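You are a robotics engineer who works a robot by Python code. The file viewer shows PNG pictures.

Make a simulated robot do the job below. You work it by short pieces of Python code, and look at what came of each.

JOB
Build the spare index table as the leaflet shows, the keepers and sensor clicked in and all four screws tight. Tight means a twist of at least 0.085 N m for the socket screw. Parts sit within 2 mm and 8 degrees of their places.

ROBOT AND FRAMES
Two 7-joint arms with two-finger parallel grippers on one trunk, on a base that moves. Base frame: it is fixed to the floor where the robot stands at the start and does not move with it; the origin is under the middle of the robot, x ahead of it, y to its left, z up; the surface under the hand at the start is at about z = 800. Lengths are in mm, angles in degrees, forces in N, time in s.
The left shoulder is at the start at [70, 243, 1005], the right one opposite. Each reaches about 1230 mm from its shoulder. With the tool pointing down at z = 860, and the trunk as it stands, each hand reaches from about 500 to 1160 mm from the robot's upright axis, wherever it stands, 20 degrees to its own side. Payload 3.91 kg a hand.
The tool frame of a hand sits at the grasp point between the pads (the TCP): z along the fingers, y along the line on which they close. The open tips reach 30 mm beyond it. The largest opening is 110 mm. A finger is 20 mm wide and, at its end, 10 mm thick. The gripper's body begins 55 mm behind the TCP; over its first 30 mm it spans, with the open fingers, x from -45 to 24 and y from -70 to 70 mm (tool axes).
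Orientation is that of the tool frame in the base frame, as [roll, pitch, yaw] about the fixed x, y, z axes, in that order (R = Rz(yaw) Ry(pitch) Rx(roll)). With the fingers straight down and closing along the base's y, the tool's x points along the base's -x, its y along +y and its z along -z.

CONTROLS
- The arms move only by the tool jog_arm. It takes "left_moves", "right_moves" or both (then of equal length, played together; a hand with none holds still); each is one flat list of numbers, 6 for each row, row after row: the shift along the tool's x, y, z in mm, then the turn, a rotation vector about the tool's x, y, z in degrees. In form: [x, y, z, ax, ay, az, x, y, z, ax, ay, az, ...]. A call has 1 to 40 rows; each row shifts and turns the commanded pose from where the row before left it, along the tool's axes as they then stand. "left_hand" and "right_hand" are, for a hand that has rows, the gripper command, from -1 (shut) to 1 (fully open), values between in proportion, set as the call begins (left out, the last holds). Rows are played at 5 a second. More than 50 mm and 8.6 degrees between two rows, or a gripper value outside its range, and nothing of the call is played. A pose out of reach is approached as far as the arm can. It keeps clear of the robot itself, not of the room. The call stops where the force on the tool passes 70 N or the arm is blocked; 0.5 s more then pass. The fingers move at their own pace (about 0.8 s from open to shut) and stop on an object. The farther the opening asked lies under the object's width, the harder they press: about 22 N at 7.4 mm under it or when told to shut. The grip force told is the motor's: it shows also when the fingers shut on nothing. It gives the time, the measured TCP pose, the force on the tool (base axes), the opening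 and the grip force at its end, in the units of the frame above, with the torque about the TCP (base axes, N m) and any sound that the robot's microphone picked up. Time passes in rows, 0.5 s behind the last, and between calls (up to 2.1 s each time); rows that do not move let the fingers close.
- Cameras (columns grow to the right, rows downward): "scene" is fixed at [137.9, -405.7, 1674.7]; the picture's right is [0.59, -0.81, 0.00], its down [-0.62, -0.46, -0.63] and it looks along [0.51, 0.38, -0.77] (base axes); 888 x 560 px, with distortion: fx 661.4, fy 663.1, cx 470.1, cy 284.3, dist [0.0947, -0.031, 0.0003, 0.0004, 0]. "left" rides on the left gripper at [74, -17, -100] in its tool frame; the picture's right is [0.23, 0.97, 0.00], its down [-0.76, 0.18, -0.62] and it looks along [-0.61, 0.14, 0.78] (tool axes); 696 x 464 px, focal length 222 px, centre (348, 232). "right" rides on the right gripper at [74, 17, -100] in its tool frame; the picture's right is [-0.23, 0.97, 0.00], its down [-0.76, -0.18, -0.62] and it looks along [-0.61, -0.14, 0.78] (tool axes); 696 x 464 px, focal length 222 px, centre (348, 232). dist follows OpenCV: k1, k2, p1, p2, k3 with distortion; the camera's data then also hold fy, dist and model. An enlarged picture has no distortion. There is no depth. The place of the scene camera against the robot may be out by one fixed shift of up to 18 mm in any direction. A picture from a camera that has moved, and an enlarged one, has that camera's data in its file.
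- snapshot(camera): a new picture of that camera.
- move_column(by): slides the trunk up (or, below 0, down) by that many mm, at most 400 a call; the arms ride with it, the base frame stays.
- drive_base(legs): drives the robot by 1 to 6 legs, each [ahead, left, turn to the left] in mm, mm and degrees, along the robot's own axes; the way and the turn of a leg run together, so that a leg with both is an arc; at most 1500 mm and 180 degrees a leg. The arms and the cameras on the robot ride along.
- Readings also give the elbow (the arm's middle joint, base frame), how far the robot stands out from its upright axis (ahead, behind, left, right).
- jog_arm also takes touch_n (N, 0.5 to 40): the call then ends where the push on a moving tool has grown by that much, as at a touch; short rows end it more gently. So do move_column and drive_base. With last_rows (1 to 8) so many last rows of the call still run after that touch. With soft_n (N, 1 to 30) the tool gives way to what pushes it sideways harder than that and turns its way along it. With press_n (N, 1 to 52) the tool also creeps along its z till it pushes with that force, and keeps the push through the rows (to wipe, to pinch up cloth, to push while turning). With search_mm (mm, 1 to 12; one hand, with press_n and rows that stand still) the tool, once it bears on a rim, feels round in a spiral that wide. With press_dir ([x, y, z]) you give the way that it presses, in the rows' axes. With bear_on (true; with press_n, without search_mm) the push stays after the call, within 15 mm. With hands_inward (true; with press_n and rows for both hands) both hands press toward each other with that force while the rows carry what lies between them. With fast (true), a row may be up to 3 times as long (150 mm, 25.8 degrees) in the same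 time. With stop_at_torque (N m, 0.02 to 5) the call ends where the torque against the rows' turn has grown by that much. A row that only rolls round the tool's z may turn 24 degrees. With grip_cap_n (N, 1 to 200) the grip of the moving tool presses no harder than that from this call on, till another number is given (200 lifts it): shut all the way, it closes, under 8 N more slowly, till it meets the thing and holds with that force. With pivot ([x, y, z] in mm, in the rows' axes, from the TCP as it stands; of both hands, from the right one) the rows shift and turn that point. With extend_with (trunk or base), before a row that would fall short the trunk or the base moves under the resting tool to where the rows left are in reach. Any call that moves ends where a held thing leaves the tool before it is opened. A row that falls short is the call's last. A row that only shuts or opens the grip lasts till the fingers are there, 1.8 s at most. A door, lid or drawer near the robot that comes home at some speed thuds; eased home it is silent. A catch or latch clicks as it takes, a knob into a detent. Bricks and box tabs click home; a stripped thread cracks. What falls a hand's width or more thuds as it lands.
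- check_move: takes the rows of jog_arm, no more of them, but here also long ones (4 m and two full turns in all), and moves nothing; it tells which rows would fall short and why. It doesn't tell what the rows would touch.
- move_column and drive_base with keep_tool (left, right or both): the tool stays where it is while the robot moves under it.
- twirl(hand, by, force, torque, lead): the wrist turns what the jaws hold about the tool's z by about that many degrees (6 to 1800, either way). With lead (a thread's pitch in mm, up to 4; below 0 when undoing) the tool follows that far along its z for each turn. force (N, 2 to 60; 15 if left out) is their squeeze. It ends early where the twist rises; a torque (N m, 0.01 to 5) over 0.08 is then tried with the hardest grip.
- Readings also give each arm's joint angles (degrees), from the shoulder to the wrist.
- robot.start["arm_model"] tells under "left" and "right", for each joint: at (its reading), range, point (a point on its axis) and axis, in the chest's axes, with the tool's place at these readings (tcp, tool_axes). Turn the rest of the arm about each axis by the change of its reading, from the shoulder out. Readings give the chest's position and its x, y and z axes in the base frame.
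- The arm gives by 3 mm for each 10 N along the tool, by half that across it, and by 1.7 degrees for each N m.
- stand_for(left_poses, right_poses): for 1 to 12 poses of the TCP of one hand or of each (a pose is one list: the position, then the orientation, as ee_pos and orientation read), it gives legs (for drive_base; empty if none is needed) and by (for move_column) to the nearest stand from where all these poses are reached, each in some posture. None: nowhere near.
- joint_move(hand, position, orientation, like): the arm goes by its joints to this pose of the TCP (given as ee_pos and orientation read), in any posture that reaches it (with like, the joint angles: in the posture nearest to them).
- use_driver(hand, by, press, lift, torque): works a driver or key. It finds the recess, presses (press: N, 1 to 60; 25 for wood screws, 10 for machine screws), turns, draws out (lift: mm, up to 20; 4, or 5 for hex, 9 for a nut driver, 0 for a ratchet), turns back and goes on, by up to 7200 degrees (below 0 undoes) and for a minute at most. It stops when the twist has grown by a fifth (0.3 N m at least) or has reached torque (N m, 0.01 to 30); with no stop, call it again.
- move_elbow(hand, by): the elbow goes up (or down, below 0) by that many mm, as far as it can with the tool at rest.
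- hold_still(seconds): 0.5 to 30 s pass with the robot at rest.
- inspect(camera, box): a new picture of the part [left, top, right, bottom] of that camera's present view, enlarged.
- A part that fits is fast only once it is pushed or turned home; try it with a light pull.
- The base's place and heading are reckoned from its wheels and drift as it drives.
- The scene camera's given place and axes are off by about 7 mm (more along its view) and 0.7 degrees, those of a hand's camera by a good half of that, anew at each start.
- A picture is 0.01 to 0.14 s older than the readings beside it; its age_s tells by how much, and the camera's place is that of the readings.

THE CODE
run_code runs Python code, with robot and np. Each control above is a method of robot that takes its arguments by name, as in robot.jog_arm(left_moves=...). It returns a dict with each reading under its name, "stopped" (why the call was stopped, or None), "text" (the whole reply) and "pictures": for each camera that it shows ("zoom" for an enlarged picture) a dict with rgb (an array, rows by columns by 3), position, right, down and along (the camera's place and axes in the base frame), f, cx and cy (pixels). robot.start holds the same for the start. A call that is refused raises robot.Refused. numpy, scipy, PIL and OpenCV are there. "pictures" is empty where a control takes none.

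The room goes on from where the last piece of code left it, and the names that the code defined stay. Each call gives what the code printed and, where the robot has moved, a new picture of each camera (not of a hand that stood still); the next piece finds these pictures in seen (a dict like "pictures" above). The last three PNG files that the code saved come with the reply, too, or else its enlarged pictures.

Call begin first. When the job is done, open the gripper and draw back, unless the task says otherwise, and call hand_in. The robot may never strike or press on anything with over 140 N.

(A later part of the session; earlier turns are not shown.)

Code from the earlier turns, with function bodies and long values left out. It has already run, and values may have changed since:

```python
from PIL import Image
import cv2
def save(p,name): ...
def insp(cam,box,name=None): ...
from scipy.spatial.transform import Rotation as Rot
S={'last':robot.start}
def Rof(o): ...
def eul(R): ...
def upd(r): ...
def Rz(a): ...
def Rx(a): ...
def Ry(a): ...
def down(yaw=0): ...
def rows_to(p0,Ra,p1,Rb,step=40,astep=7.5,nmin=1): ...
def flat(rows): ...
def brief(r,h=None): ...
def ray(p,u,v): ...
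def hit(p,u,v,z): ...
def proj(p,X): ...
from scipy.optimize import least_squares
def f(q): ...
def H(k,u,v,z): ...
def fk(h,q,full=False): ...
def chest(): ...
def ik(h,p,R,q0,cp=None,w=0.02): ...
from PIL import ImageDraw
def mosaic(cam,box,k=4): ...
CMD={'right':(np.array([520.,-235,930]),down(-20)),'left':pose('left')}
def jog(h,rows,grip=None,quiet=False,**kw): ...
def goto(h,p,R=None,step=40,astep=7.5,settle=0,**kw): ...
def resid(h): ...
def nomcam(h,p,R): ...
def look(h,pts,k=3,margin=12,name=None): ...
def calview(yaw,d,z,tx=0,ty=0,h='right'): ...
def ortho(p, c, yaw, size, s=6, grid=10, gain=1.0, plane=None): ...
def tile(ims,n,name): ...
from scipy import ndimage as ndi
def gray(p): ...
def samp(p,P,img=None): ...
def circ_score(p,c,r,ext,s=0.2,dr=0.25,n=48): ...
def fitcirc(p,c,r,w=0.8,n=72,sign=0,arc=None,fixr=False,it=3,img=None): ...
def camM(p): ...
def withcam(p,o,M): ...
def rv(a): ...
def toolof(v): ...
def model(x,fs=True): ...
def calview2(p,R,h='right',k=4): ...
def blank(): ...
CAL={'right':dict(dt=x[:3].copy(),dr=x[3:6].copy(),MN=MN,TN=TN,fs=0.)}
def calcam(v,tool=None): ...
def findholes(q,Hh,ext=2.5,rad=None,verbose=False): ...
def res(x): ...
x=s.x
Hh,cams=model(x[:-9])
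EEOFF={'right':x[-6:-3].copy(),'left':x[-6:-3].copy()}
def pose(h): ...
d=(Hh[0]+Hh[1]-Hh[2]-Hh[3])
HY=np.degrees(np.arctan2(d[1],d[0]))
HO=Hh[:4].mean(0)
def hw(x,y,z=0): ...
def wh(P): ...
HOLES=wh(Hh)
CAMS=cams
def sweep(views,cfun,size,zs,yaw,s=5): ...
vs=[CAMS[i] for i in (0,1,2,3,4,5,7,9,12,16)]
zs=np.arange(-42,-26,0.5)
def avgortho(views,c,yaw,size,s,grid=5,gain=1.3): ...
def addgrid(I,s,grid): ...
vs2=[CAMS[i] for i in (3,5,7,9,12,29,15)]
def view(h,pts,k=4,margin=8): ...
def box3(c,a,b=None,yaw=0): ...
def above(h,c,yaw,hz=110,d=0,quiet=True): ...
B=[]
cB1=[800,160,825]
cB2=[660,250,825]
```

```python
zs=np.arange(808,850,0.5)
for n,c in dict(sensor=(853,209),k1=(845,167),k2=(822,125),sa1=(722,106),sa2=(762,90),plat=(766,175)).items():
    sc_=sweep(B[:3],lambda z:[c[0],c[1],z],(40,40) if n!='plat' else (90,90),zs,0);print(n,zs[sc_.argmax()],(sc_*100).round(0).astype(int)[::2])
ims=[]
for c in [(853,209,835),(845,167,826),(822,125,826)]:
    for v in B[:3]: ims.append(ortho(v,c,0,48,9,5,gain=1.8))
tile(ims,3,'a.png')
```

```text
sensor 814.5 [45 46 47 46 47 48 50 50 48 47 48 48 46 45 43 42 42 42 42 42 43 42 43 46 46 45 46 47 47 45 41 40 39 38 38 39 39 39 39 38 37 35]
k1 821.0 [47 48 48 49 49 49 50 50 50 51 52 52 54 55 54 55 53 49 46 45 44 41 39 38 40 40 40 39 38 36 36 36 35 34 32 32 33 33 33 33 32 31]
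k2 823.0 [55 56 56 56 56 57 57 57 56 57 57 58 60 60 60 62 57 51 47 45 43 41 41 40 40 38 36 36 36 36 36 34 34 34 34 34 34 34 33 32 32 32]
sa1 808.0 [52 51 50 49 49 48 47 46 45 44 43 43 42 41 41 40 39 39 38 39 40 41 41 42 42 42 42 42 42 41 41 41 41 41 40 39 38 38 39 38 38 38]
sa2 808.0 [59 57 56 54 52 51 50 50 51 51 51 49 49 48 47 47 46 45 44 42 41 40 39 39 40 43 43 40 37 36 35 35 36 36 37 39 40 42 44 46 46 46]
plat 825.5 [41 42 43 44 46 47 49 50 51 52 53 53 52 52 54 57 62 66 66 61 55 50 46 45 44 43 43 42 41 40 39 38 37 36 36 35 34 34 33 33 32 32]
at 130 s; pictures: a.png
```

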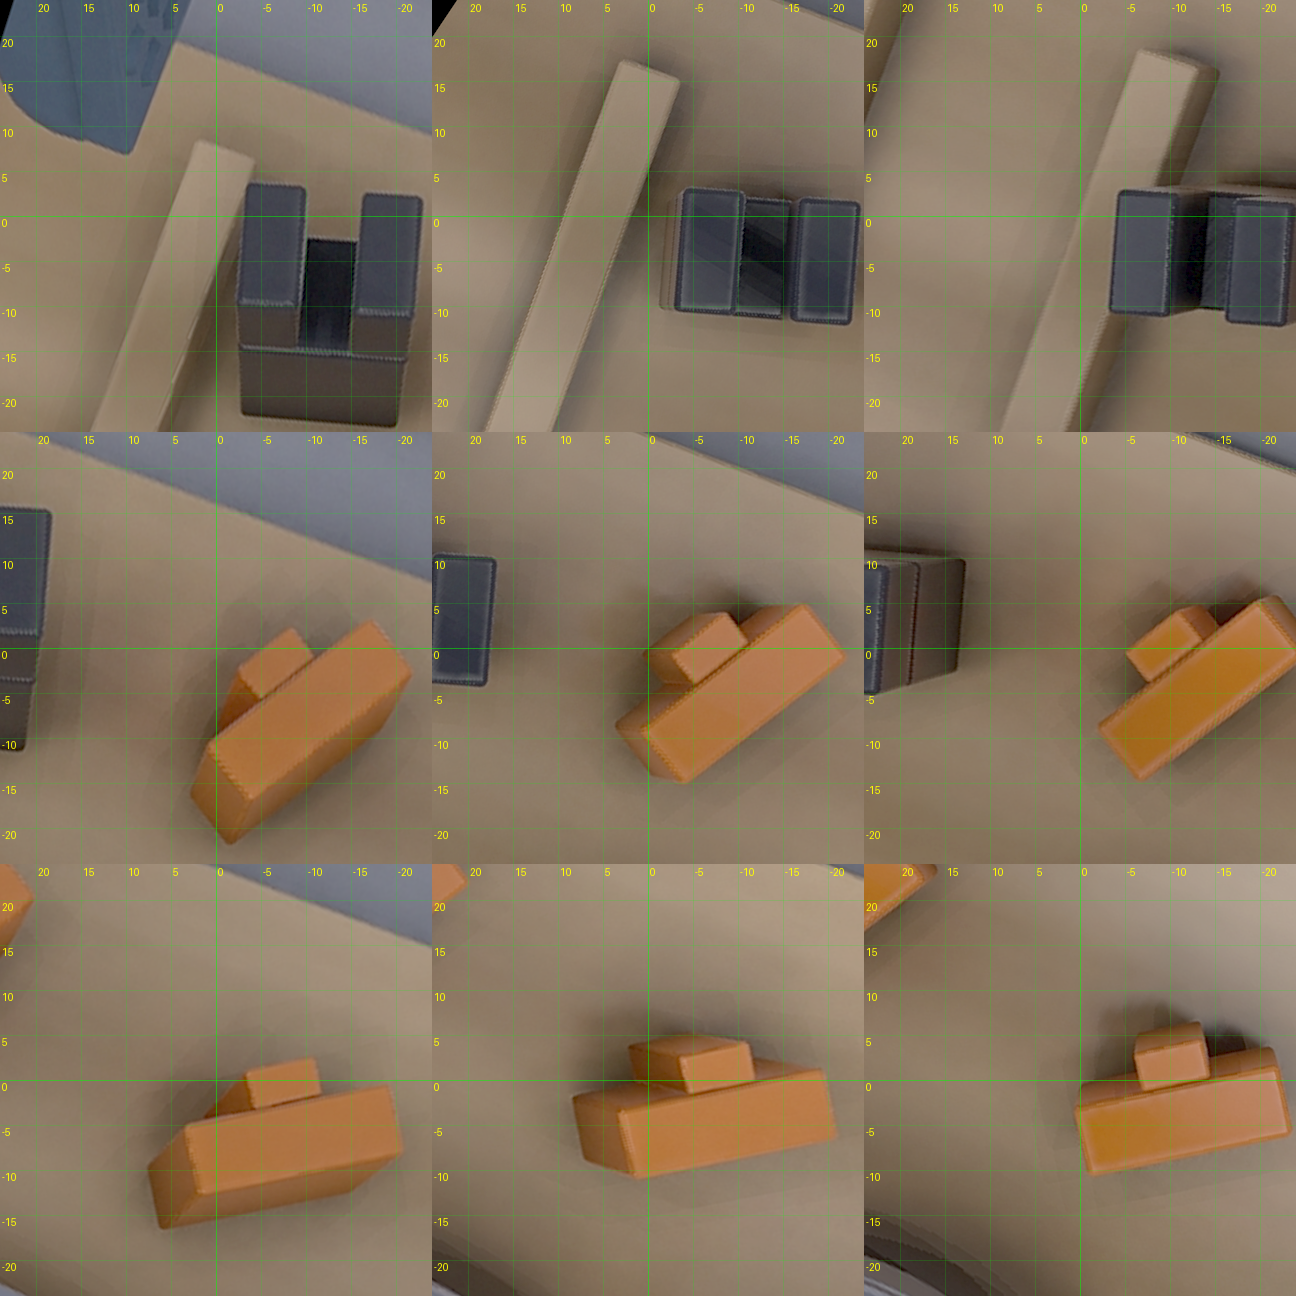

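```python
def Bx(c,size,noedge=False): return dict(k='b',c=np.array(c,float),R=np.eye(3),h=np.array(size,float)/2,ne=noedge)
def Cy(c,r,L,R=None,noedge=False,rings=(),ends=(1,-1)): return dict(k='c',c=np.array(c,float),R=np.eye(3) if R is None else R,r=r,h=L/2,ne=noedge,rings=rings,ends=ends)
def place(pr,p,R): return [dict(a,c=np.asarray(p)+R@a['c'],R=R@a['R']) for a in pr]
def edges(pr,o,nb=8,nc=48):
    P=[];T=[];t=np.linspace(-.8,.8,nb)
    for a in pr:
        if a['ne']:continue
        Pl=[];Tl=[]
        if a['k']=='b':
            for ax in range(3):
                i,j=(ax+1)%3,(ax+2)%3
                for si in(-1,1):
                    for sj in(-1,1):
                        q=np.zeros((nb,3));q[:,ax]=t*a['h'][ax];q[:,i]=si*a['h'][i];q[:,j]=sj*a['h'][j];Pl.append(q);Tl.append(np.tile(np.eye(3)[ax],(nb,1)))
        else:
            A=(np.arange(nc)+.5)*2*np.pi/nc;cs,sn=np.cos(A),np.sin(A)
            for rr,zz in [(a['r'],e_*a['h']) for e_ in a['ends']]+[(r_,a['h']) for r_ in a['rings']]:
                Pl.append(np.c_[rr*cs,rr*sn,0*A+zz]);Tl.append(np.c_[-sn,cs,0*A])
            ol=a['R'].T@(o-a['c']);b=np.arctan2(ol[1],ol[0]);da=np.arccos(min(1,a['r']/max(1e-6,np.hypot(*ol[:2]))))
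            for sg in(-1,1):
                Pl.append(np.c_[0*t+a['r']*np.cos(b+sg*da),0*t+a['r']*np.sin(b+sg*da),t*a['h']]);Tl.append(np.tile([0,0,1.],(nb,1)))
        P.append(np.vstack(Pl)@a['R'].T+a['c']);T.append(np.vstack(Tl)@a['R'].T)
    return np.vstack(P),np.vstack(T)
def visible(pr,o,P,sh=0.08):
    vis=np.ones(len(P),bool)
    for a in pr:
        ol=a['R'].T@(o-a['c']);D=(P-o)@a['R'];D=np.where(np.abs(D)<1e-9,1e-9,D)
        if a['k']=='b':
            h=a['h']-sh;t1=(-h-ol)/D;t2=(h-ol)/D;lo=np.minimum(t1,t2).max(1);hi=np.maximum(t1,t2).min(1)
        else:
            h=a['h']-sh;t1=(-h-ol[2])/D[:,2];t2=(h-ol[2])/D[:,2]
            A=(D[:,:2]**2).sum(1);Bq=D[:,:2]@ol[:2];C=ol[:2]@ol[:2]-(a['r']-sh)**2;ds=Bq*Bq-A*C;sq=np.sqrt(np.maximum(ds,0))
            lo=np.maximum(np.minimum(t1,t2),(-Bq-sq)/A);hi=np.where(ds>0,np.minimum(np.maximum(t1,t2),(-Bq+sq)/A),-1)
        vis&=~((lo<hi)&(lo<1)&(hi>0))
    return vis
def chans(v):
    if 'ch' not in v: v['ch']=[np.sqrt(v['rgb'][...,i].astype(np.float32)+4) for i in range(3)]
    return v['ch']
def fitmodel(views,fun,th0,sig,ws=(2,1.2,.7,.5),camsig=0.5,occ=None,verbose=True,thr=0.04):
    th0=np.array(th0,float);sig=np.array(sig,float);n=len(th0);nv=len(views);x=np.r_[th0,np.zeros(3*nv)]
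    for w in ws:
        data=[]
        for i,v in enumerate(views):
            dv=x[n+3*i:n+3*i+3];pr=fun(x[:n]);o=np.array(v['position'])+dv;P,T=edges(pr,o)
            vis=visible(pr+(occ(v) if occ else []),o,P);uv=proj(v,P-dv);tt=proj(v,P-dv+T*.1)-uv;ln=np.linalg.norm(tt,axis=1)
            nn=np.c_[-tt[:,1],tt[:,0]]/np.maximum(ln,1e-9)[:,None];sc=v['f']/((P-o)@np.array(v['along']))
            vis&=ln>0.025*sc
            wp=max(2.5,w*np.median(sc));t=np.arange(-wp-2,wp+2.01,.25);Q=uv[:,None]+nn[:,None]*t[None,:,None];g=0
            td=np.c_[nn[:,1],-nn[:,0]]
            for ch in chans(v):
                a=sum(ndi.map_coordinates(ch,[Q[...,1]+k*td[:,1:2],Q[...,0]+k*td[:,0:1]],order=1,cval=np.nan) for k in(-1.5,0,1.5))/3
                g=g+np.abs(ndi.gaussian_filter1d(a,3,axis=1,order=1,mode='nearest'))*4/3
            vis&=np.isfinite(g).all(1);g=np.nan_to_num(g)
            pk=np.zeros_like(g);pk[:,1:-1]=np.where((g[:,1:-1]>=g[:,:-2])&(g[:,1:-1]>=g[:,2:]),g[:,1:-1],0)
            j=(np.sqrt(pk)*np.exp(-.5*(t/wp)**2)*(np.abs(t)<=wp)).argmax(1);gs=pk[np.arange(len(j)),j];vis&=gs>thr
            data.append((vis,(uv+nn*t[j][:,None])[vis],nn[vis],sc[vis],np.sqrt(np.minimum(gs[vis],.4)/.4)))
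        def f(x,raw=False):
            pr=fun(x[:n]);out=[]
            for i,(v,(vis,tg,nn,sc,wt)) in enumerate(zip(views,data)):
                dv=x[n+3*i:n+3*i+3];P,_=edges(pr,np.array(v['position'])+dv)
                e=((proj(v,P[vis]-dv)-tg)*nn).sum(1)/sc
                if raw: out.append(e);continue
                c=max(.15,w/4);out.append(np.sign(e)*np.sqrt(np.log1p((e/c)**2))*c/.3*wt)
            if raw:return np.concatenate(out)
            return np.r_[np.concatenate(out),(x[:n]-th0)/sig,x[n:]/max(camsig,1e-3)]
        s=least_squares(f,x,max_nfev=12);x=s.x
    e=f(x,True);sd=np.sqrt(np.diag(np.linalg.inv(s.jac.T@s.jac)))
    if verbose: print('fit',x[:n],'sd',sd[:n],'n',len(e),'med %.2f'%np.median(np.abs(e)))
    S['dv']=x[n:].reshape(-1,3);S['sd']=sd[:n]
    return x[:n]
def overlay(v,pr,dv=(0,0,0),size=430,pad=8,gain=1.5,occ=None,extra=None):
    o=np.array(v['position'])+dv;P,T=edges(pr,o,12,60);vis=visible(pr+(occ(v) if occ else []),o,P);uv=proj(v,P-np.array(dv))
    sc=v['f']/((P.mean(0)-o)@np.array(v['along']));c=(uv.min(0)+uv.max(0))/2;hf=(uv.max(0)-uv.min(0)).max()/2+pad*sc;k=size/2/hf
    M=np.array([[k,0,size/2-k*c[0]],[0,k,size/2-k*c[1]]]);im=cv2.warpAffine(v['rgb'],M,(size,size),flags=cv2.INTER_CUBIC)
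    I=Image.fromarray((255*(im/255.)**(1/gain)).astype(np.uint8));d=ImageDraw.Draw(I)
    for u in uv[vis]*k+M[:,2]: d.ellipse([u[0]-.8,u[1]-.8,u[0]+.8,u[1]+.8],fill=(0,255,0))
    if extra is not None:
        for u in proj(v,np.array(extra)-np.array(dv))*k+M[:,2]: d.ellipse([u[0]-.8,u[1]-.8,u[0]+.8,u[1]+.8],fill=(255,0,255))
    return I
def Ublock(L,Wd,Ht,slot,sd): # origin at the bottom centre, long axis x
    pw=(L-slot)/2;return [Bx([0,0,(Ht-sd)/2],[L,Wd,Ht-sd])]+[Bx([s*(L-pw)/2,0,Ht-sd/2],[pw,Wd,sd]) for s in(-1,1)]
def fU(t): return place(Ublock(*t[4:9]),[t[0],t[1],t[2]],Rz(t[3]))
PB={};ims=[]
PB['sens']=fitmodel(B[:3],fU,[848.5,196,809,87,20,14,26,6,10],[3,3,3,10,1,1,3,1,3]);ims+=[overlay(v,fU(PB['sens']),dv) for v,dv in zip(B[:3],S['dv'])]
for c in [(722,100,835),(760,82,835)]:
    for v in B[:3]: ims.append(ortho(v,c,0,48,9,5,gain=1.8))
tile(ims,3,'a.png')
```

```text
fit [848.6  195.84 808.54  85.24  19.44  13.64  27.27   6.09   9.88] sd [0.32 0.3  0.96 0.17 0.1  0.07 0.3  0.09 0.18] n 511 med 0.07
at 130 s; pictures: a.png
```

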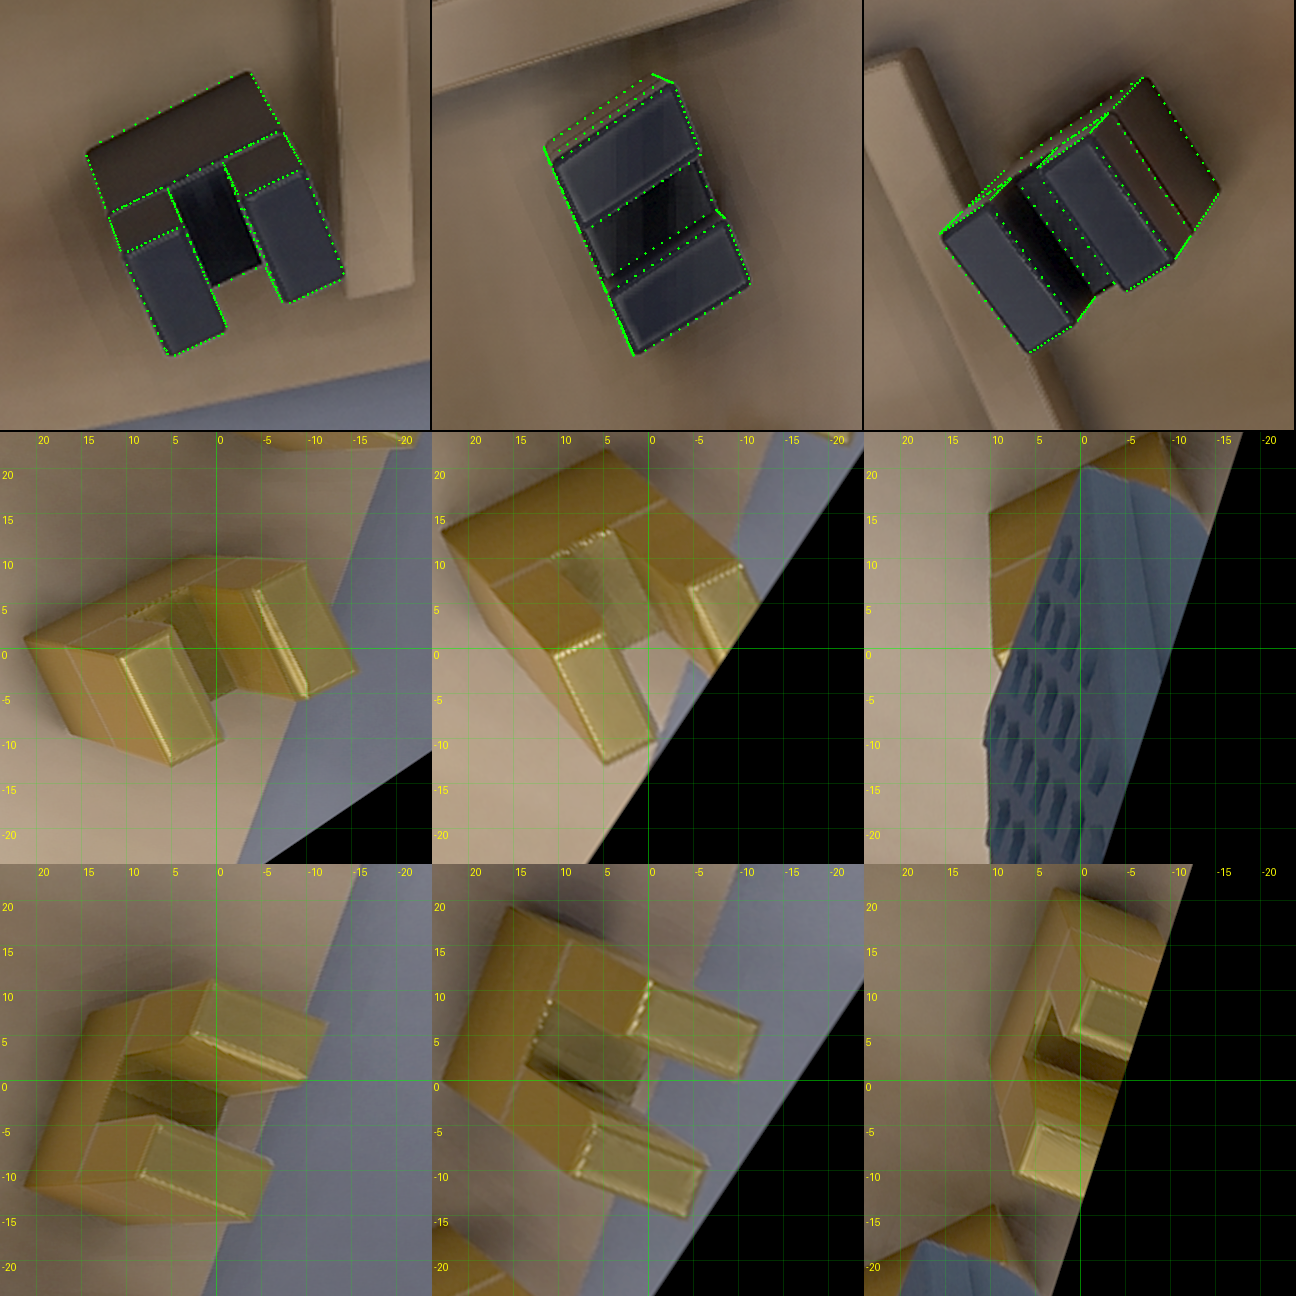

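```python
ims=[]
def fitshow(name,views,fun,th0,sig,**kw):
    print(name,end=' ');PB[name]=fitmodel(views,fun,th0,sig,**kw);ims.extend([overlay(v,fun(PB[name]),dv,size=330,occ=kw.get('occ')) for v,dv in zip(views,S['dv'])]);return PB[name]
fitshow('sa1',B[:2],fU,[720.5,97.5,808.5,-66,23.5,13.6,27,10,15],[3,3,1,10,1,1,3,1,3])
fitshow('sa2',B[:2],fU,[758,77.5,808.5,-20,23.5,13.6,27,10,15],[3,3,1,10,1,1,3,1,3])
def Keeper(L=24,Wd=14,Th=8,tl=9,tw=12,td=5): # origin at plate underside centre; x long, y along worm, z up
    return [Bx([0,0,Th/2],[L,Wd,Th]),Bx([0,0,-td/2],[tl,tw,td])]
def Rlie(a): # tongue points to heading a, keeper lies on its side
    tz=-Rz(a)[:,0];ty=np.array([0,0,1.]);return np.c_[np.cross(ty,tz),ty,tz]
def fK(t): return place(Keeper(*t[4:10]),t[:3],Rlie(t[3]))
fitshow('k1',B[:3],fK,[842,158,815.5,38,23.5,13.6,7.5,8.5,12,4.5],[3,3,1,10,1,1,1,1,2,2])
fitshow('k2',B[:3],fK,[820.5,117,815.5,12,23.5,13.6,7.5,8.5,12,4.5],[3,3,1,10,1,1,1,1,2,2])
tile(ims,5,'a.png')
ims=[ortho(v,[650,240,822],-21,(140,250),4.5,10,gain=1.5) for v in B[3:5]];tile(ims,1,'b.png')
```

```text
sa1 fit [720.1   97.15 808.72 -63.65  23.58  13.68  25.92   9.12  13.94] sd [0.44 0.56 0.84 0.19 0.12 0.09 0.21 0.12 0.15] n 379 med 0.07
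sa2 fit [757.8   79.56 808.64 -20.65  23.64  13.74  25.72   8.86  13.71] sd [0.38 0.61 0.83 0.21 0.12 0.11 0.2  0.11 0.15] n 396 med 0.08
k1 fit [843.36 157.7  815.23  38.19  23.48  13.52   8.33   7.73  14.04   4.33] sd [0.31 0.3  0.69 0.27 0.12 0.31 0.08 0.09 0.35 0.08] n 349 med 0.08
k2 fit [820.9  114.94 815.3   11.12  23.29  13.65   8.21   7.84  13.49   4.35] sd [0.3  0.35 0.69 0.3  0.15 0.29 0.09 0.1  0.28 0.08] n 337 med 0.09
at 130 s; pictures: a.png, b.png
```

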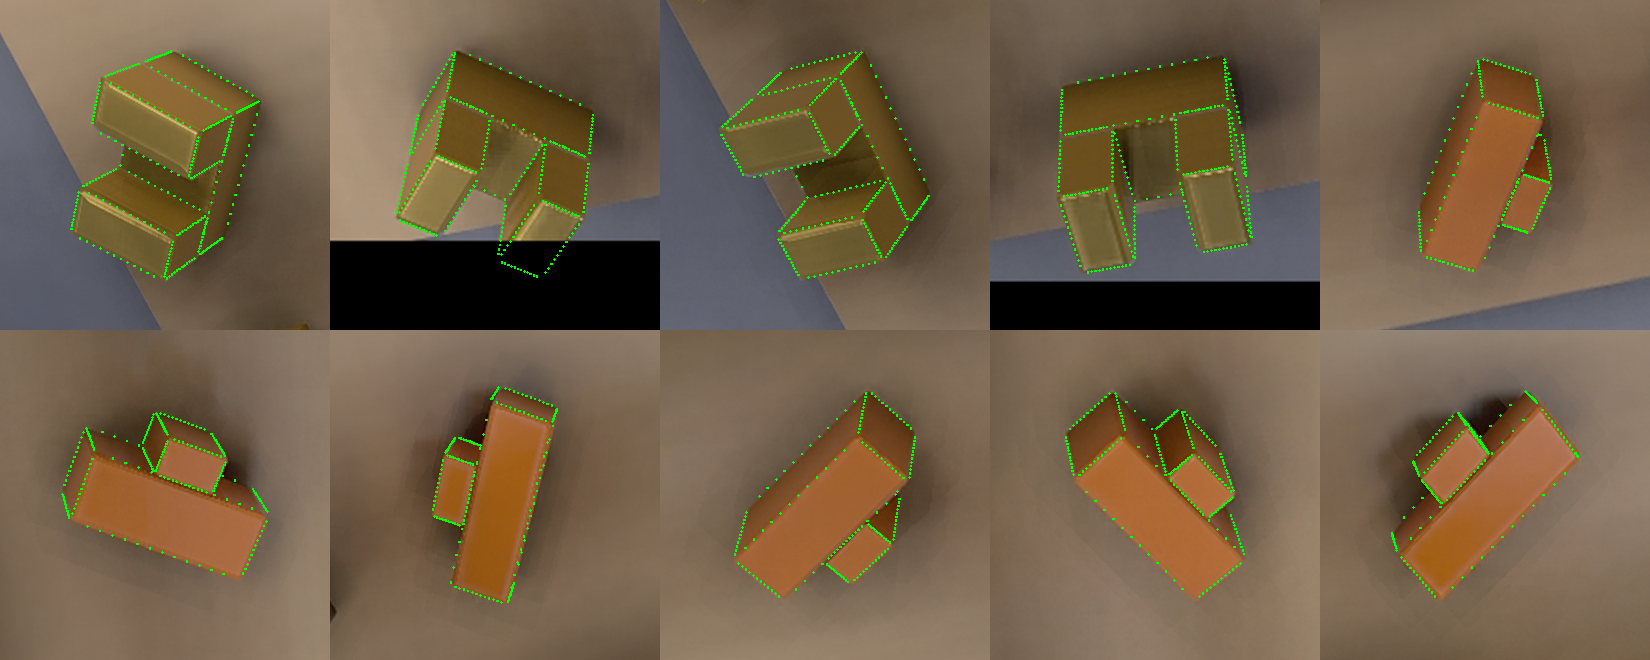

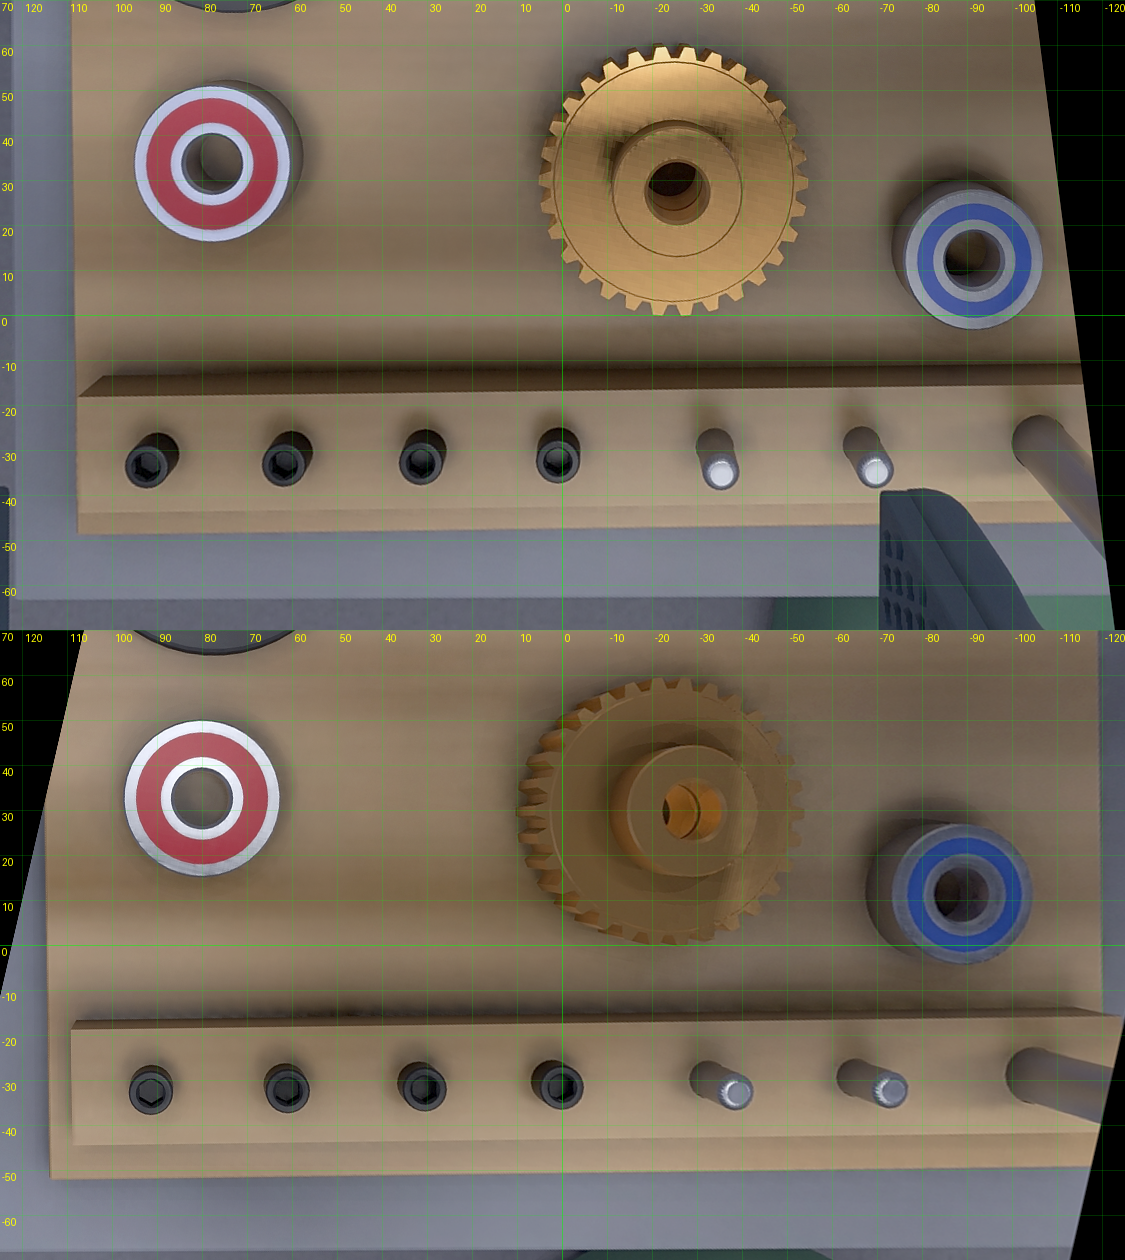

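```python
def bw(x,y,z): return np.array([650,240,0])+Rz(-21)@[x,y,0]+[0,0,z]
def fBear(t): return [Cy([t[0],t[1],t[2]+t[4]/2],t[3],t[4],rings=t[5:8])]
ims=[]
fitshow('red',B[3:6],fBear,np.r_[bw(33.5,80,808.5),17.4,10,6.9,9.3,15],[3,3,.5,1,2,1,1,1],ws=(3,2,1.2,.7,.5))
fitshow('blue',B[3:6],fBear,np.r_[bw(12,-91,808.5),15.7,10,6.9,9.3,13],[3,3,.5,1,2,1,1,1],ws=(3,2,1.2,.7,.5))
def fPin(t): return [Cy([t[0],t[1],(t[2]+t[3])/2],t[4],t[3]-t[2])]
for n,y,zt,rr in [('sc1',91.5,826.5,5),('sc2',61,826.5,5),('sc3',31,826.5,5),('sc4',1,826.5,5),('d1',-33,833,4),('d2',-66,833,4)]:
    fitshow(n,B[3:6],fPin,np.r_[bw(-30.5+(-y+1)*0.012,y,0)[:2],820.5,zt,rr],[3,3,1,3,.5],ws=(3,2,1.2,.7,.5))
fitshow('shaft',B[4:6],fPin,np.r_[bw(-28.5,-104,0)[:2],820.5,868,6],[3,3,1,8,.5],ws=(4,3,2,1.2,.7,.5))
tile(ims[:6]+ims[6:9]+ims[15:],5,'a.png')
```

```text
red fit [709.16 302.68 808.14  17.42  10.87   7.     9.29  14.85] sd [0.3  0.3  0.45 0.05 0.23 0.03 0.03 0.04] n 648 med 0.00
blue fit [627.29 149.68 808.47  15.83   9.71   6.02   9.3   12.91] sd [0.31 0.38 0.45 0.05 0.16 0.05 0.03 0.04] n 684 med 0.07
sc1 fit [652.96 336.6  820.04 825.79   4.8 ] sd [0.3  0.35 0.69 0.69 0.03] n 260 med 0.04
sc2 fit [642.57 308.47 820.09 825.66   4.82] sd [0.31 0.31 0.69 0.69 0.03] n 253 med 0.01
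sc3 fit [632.2  280.35 820.07 825.78   4.8 ] sd [0.32 0.29 0.69 0.69 0.03] n 252 med 0.04
sc4 fit [621.88 252.22 819.99 826.22   4.74] sd [0.33 0.3  0.68 0.68 0.03] n 253 med 0.07
d1 fit [609.92 220.23 819.23 833.04   3.1 ] sd [0.35 0.33 0.69 0.66 0.04] n 260 med 0.17
d2 fit [598.3  189.13 819.24 832.76   3.12] sd [0.37 0.38 0.69 0.65 0.03] n 262 med 0.14
shaft fit [584.97 151.8  820.46 867.84   5.92] sd [0.43 0.67 0.84 0.71 0.06] n 100 med 0.09
at 130 s; pictures: a.png
```

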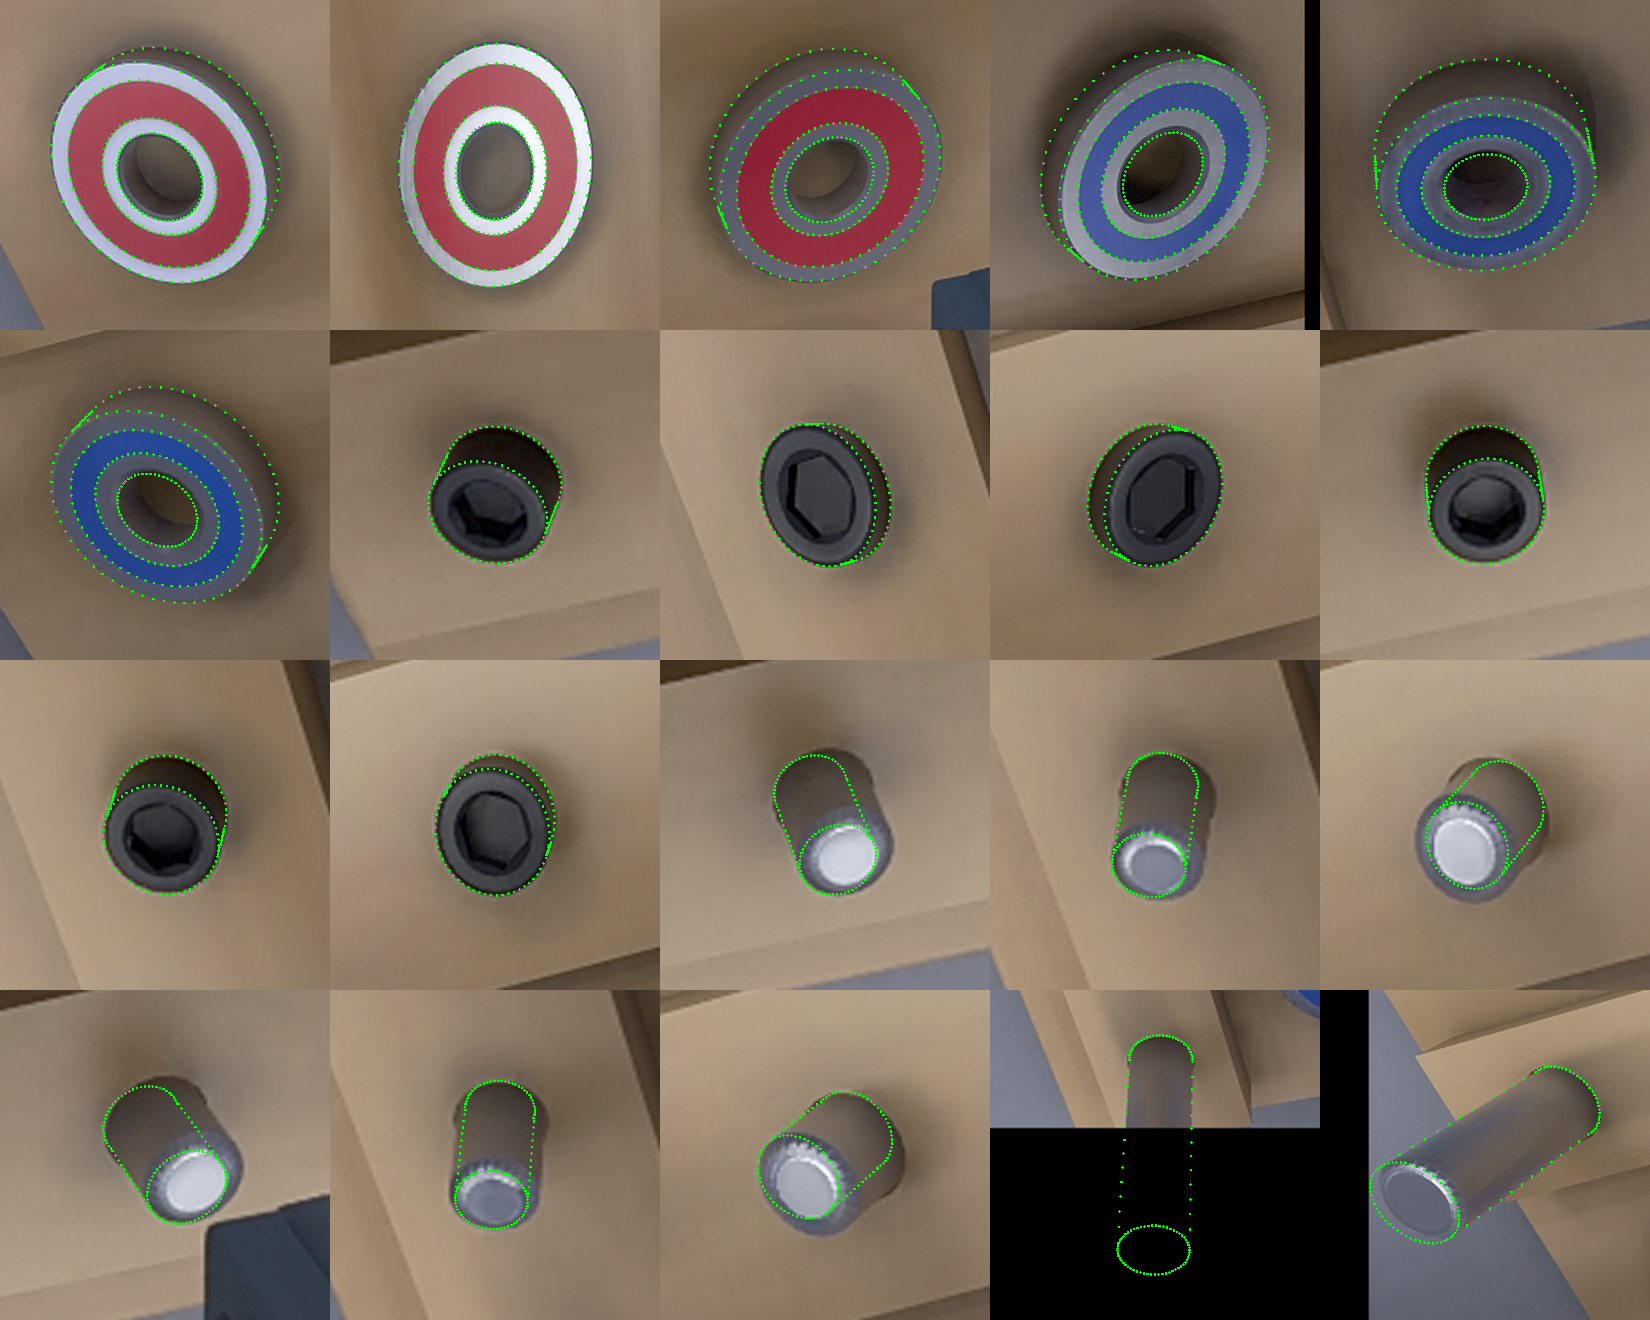

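```python
def gv(gap): return float(np.clip(gap/55-1,-1,1))
def setgap(h,gap,**kw): return jog(h,[[0]*6],grip=gv(gap),**kw)
def toolview(h,box=None,k=6):
    if box is None: box=[290,160,406,237] if h=='right' else [290,160,406,237]
    m=mosaic(h,box,k);m['gap']=S['last'][h+'_finger_gap'];gray(m);return calcam(m,(np.zeros(3),np.eye(3)))
r=setgap('right',24);tv=toolview('right',[270,140,420,260],4)
def fingers(gap,tip=30,wd=20,th=10): return [Bx([0,s*(gap/2+th/2),tip-35],[wd,th,70]) for s in(-1,1)]
def drawpts(v,P,I=None,col=(0,255,0),gain=1.6,k=1):
    if I is None: I=Image.fromarray((255*(cv2.resize(v['rgb'],None,fx=k,fy=k,interpolation=cv2.INTER_CUBIC)/255.)**(1/gain)).astype(np.uint8))
    d=ImageDraw.Draw(I)
    for u in (proj(v,np.array(P,float))+.5)*k-.5: d.ellipse([u[0]-1,u[1]-1,u[0]+1,u[1]+1],fill=col)
    return I
a=drawpts(tv,edges(fingers(tv['gap']),tv['position'],30)[0],k=1.3)
r=setgap('right',4);tv2=toolview('right',[270,140,420,260],4)
b=drawpts(tv2,edges(fingers(tv2['gap']),tv2['position'],30)[0],k=1.3)
tile([a,b],2,'a.png')
```

```text
right pos [664.8, 248.5, 945.3] ori [-180.0, 0.4, 158.7] F [0.0, 0.6, -0.5] T [-0.01, 0.03, -0.02] gap 23.1 gf 0.2
 t 131.5 stopped: None
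right pos [665.1, 249.0, 945.6] ori [-179.9, 0.3, 158.7] F [-0.5, 0.5, 0.7] T [-0.03, -0.01, -0.01] gap 3.2 gf 0.0
 t 132.1 stopped: None
at 132 s; pictures: scene, right, a.png
```

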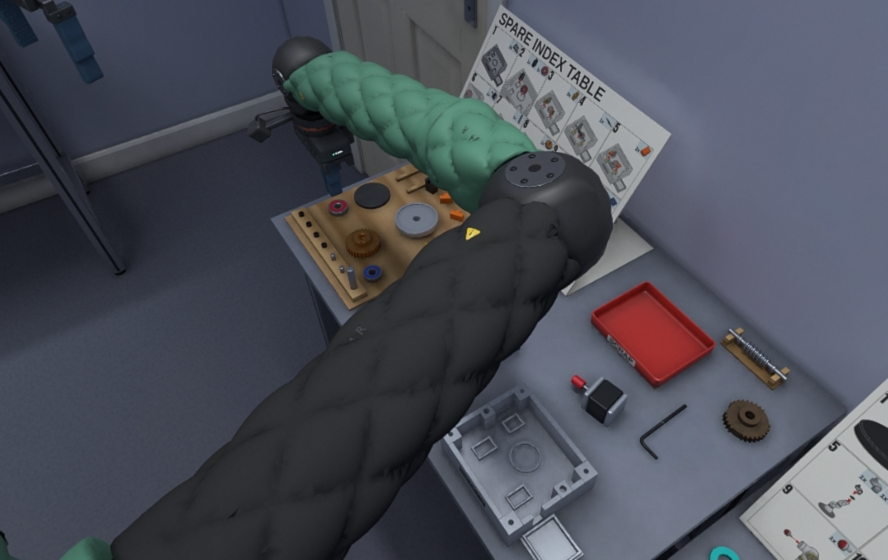

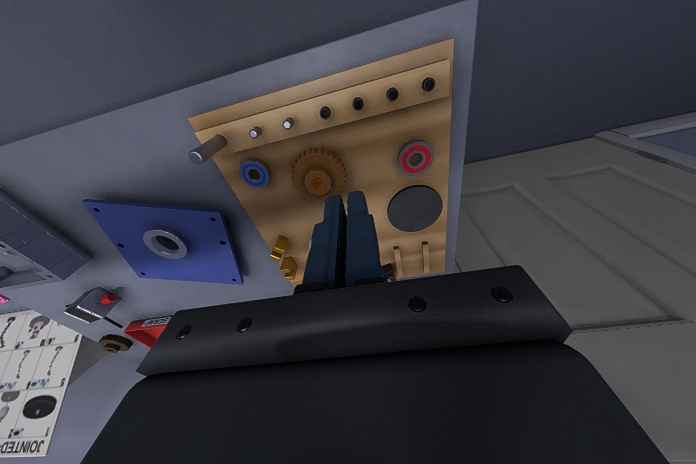

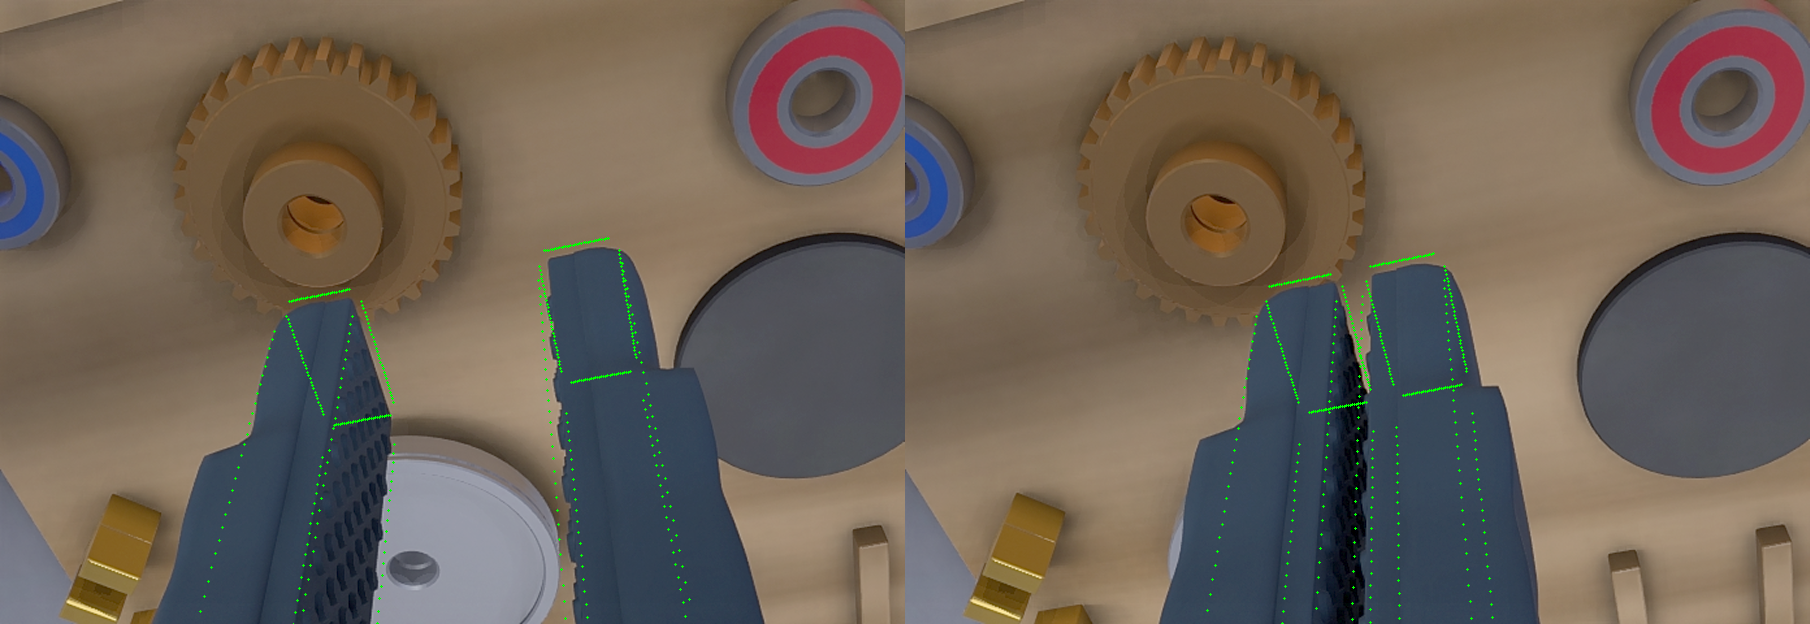

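```python
def Ci(c,r,n=32): return dict(k='o',c=np.array(c,float),R=np.eye(3),r=r,n=n,ne=False)
def Re(c,a,b,n=8): return dict(k='r',c=np.array(c,float),R=np.eye(3),a=a/2,b=b/2,n=n,ne=False)
_edges0=edges;_vis0=visible
def edges(pr,o,nb=8,nc=48):
    P=[];T=[];so=[a for a in pr if a['k'] in 'bc' and not a['ne']]
    if so: p_,t_=_edges0(so,o,nb,nc);P.append(p_);T.append(t_)
    for a in pr:
        if a['k']=='o':
            A=(np.arange(a['n'])+.5)*2*np.pi/a['n'];Pl=np.c_[np.cos(A),np.sin(A),0*A]*a['r'];Tl=np.c_[-np.sin(A),np.cos(A),0*A]
        elif a['k']=='r':
            t=np.linspace(-.85,.85,a['n']);z=0*t
            Pl=np.vstack([np.c_[t*a['a'],z+s*a['b'],z] for s in(-1,1)]+[np.c_[z+s*a['a'],t*a['b'],z] for s in(-1,1)]);Tl=np.repeat([[1,0,0.],[0,1,0]],2*a['n'],0)
        else: continue
        P.append(Pl@a['R'].T+a['c']);T.append(Tl@a['R'].T)
    return np.vstack(P),np.vstack(T)
def visible(pr,o,P,sh=0.08): return _vis0([a for a in pr if a['k'] in 'bc'],o,P,sh)
def shell(ne=True):
    L=[Bx([i*59,j*69,-22],[21.8,21.8,43.8],ne) for i in(-1,1) for j in(-1,1)]+[Bx([0,71,-22],[17.8,17.8,43.8],ne),Bx([20,-71,-22],[17.8,17.8,43.8],ne)]
    L+=[Bx([i*66.5,0,-22],[6.8,116,43.8],ne) for i in(-1,1)]+[Bx([0,76.5,-22],[96,6.8,43.8],ne),Bx([16,-76.5,-22],[64,6.8,43.8],ne),Bx([-40,-76.5,-22],[16,6.8,43.8],ne)]
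    return L
def rimfeat(): return [Ci([i*59,j*69,0],3.46) for i in(-1,1) for j in(-1,1)]+[Ci([0,71,0],4.42),Ci([20,-71,0],4.42)]+[Re([i*59,j*69,0],21.4,21.4,4) for i in(-1,1) for j in(-1,1)]
def ringfeat(): return [Ci([16,0,-32.3],18.16,48)]
vs3=[CAMS[i] for i in (3,5,7,9,12,29,15,25,26,27)]
W_=lambda pr: place(pr,HO,Rz(HY))
t=fitmodel(vs3,lambda t:W_(shell()+[Re([0,0,t[0]],126,146,30)]),[-36],[3],ws=(2,1.2,.7),camsig=0.01)
for c,a,b in [((-24,40),24.6,14.6),((-24,-40),24.6,14.6),((30,48),20.6,14.6)]:
    t=fitmodel(vs3,lambda t:W_(shell()+[Re([t[0],t[1],t[2]],t[3],t[4],12)]),[*c,-29.3,a+6,b+6],[1,1,1,1,1],ws=(.7,.5),camsig=0.01)
vs4=[CAMS[i] for i in (7,29,18,21)]
ims=[ortho(v,hw(-24,-108,-30),HY,(80,80),8,5,gain=1.5) for v in vs4]
tile(ims,2,'a.png')
print(sweep([CAMS[i] for i in (29,18,21,0,15,16,2)],lambda z:hw(-24,-125,z),(64,30),np.arange(-44,-20,1.),HY)*100)
```

```text
fit [-35.25] sd [0.03] n 731 med 0.09
fit [-24.03  40.   -29.43  29.8   19.75] sd [0.03 0.03 0.06 0.05 0.05] n 480 med 0.07
fit [-24.02 -40.01 -29.41  29.83  19.81] sd [0.03 0.03 0.06 0.05 0.05] n 480 med 0.07
fit [ 30.03  48.16 -28.61  26.6   20.36] sd [0.03 0.03 0.08 0.05 0.06] n 474 med 0.12
code20:17: RuntimeWarning: invalid value encountered in divide
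  gm=np.hypot(ndi.gaussian_filter(a,1,order=(0,1)),ndi.gaussian_filter(a,1,order=(1,0)));gm=np.sqrt(gm);gm-=gm.mean();ims.append(gm/np.linalg.norm(gm))
[nan nan nan nan nan nan nan nan nan nan nan nan nan nan nan nan nan nan nan nan nan nan nan nan]
at 132 s; pictures: a.png
```

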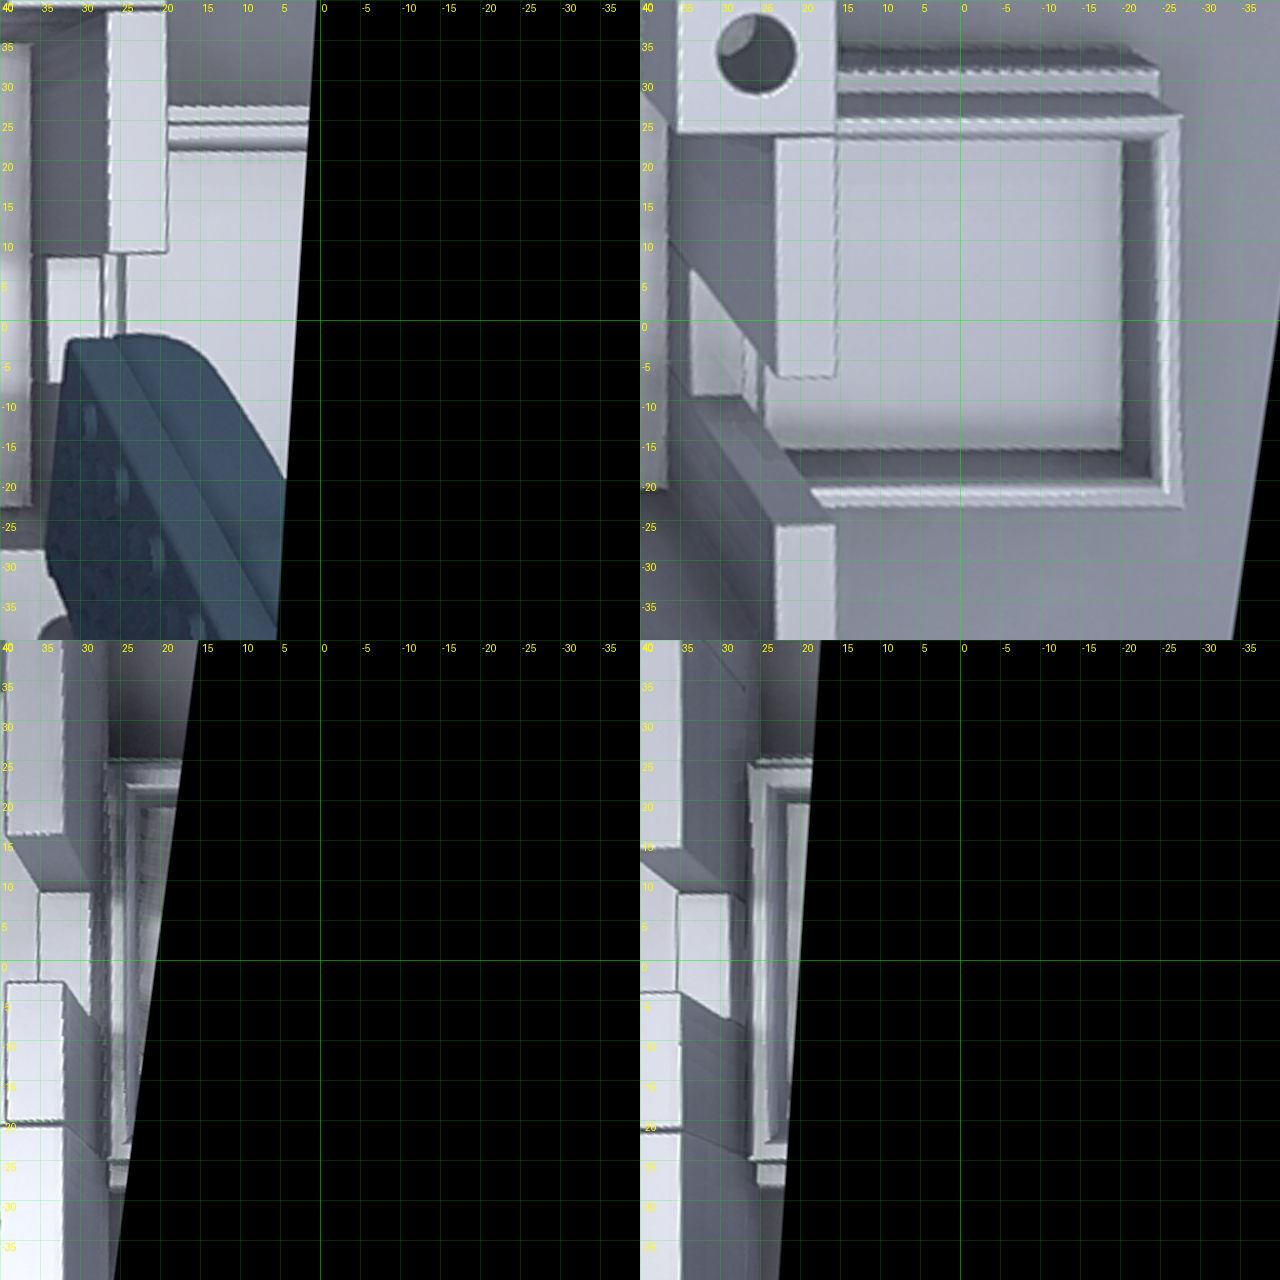

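```python
def sync(h,v): CMD[h]=(v['tool'][0].copy(),v['tool'][1].copy())
def fingocc(v):
    p,R=v['tool'];g=v['gap']
    L=[Bx([0,s*(g/2+5.5),-5],[21,12,71],True) for s in(-1,1)]+[Bx([0,s*(g/2+9),-32],[22,19,64],True) for s in(-1,1)]+[Bx([-10,0,-90],[72,150,72],True)]
    return place(L,p,R)
def prpts(pr): return edges(pr,np.array([0,0,1e4]),3,8)[0]
def refit(h,fun,th,free,sig,name='a.png',k=6,ws=(2.5,1.5,.8,.5),margin=10):
    v=view(h,prpts(fun(th)),k,margin);sync(h,v);th=np.array(th,float)
    def f(t): u=th.copy();u[free]=t;return fun(u)
    th[free]=fitmodel([v],f,th[free],sig,ws=ws,camsig=0.001,occ=fingocc)
    if name: overlay(v,fun(th),size=500,occ=fingocc).save(name)
    S['v']=v;return th
th=PB['sens'].copy();th[2]=808.5;yw=th[3]-180
goto('right',[th[0],th[1],945],down(yw),grip=gv(27),quiet=True)
goto('right',[th[0],th[1],880],down(yw),settle=5)
th=refit('right',fU,th,[0,1,3],[2,2,5])
```

```text
right pos [847.4, 195.3, 881.6] ori [179.8, -0.1, 85.0] F [-0.5, -1.0, 0.6] T [0.02, 0.0, 0.01] gap 27.1 gf 0.0
 t 136.0 stopped: None
fit [848.13 196.6   84.94] sd [0.03 0.05 0.26] n 200 med 0.07
at 136 s; pictures: scene, right, a.png
```

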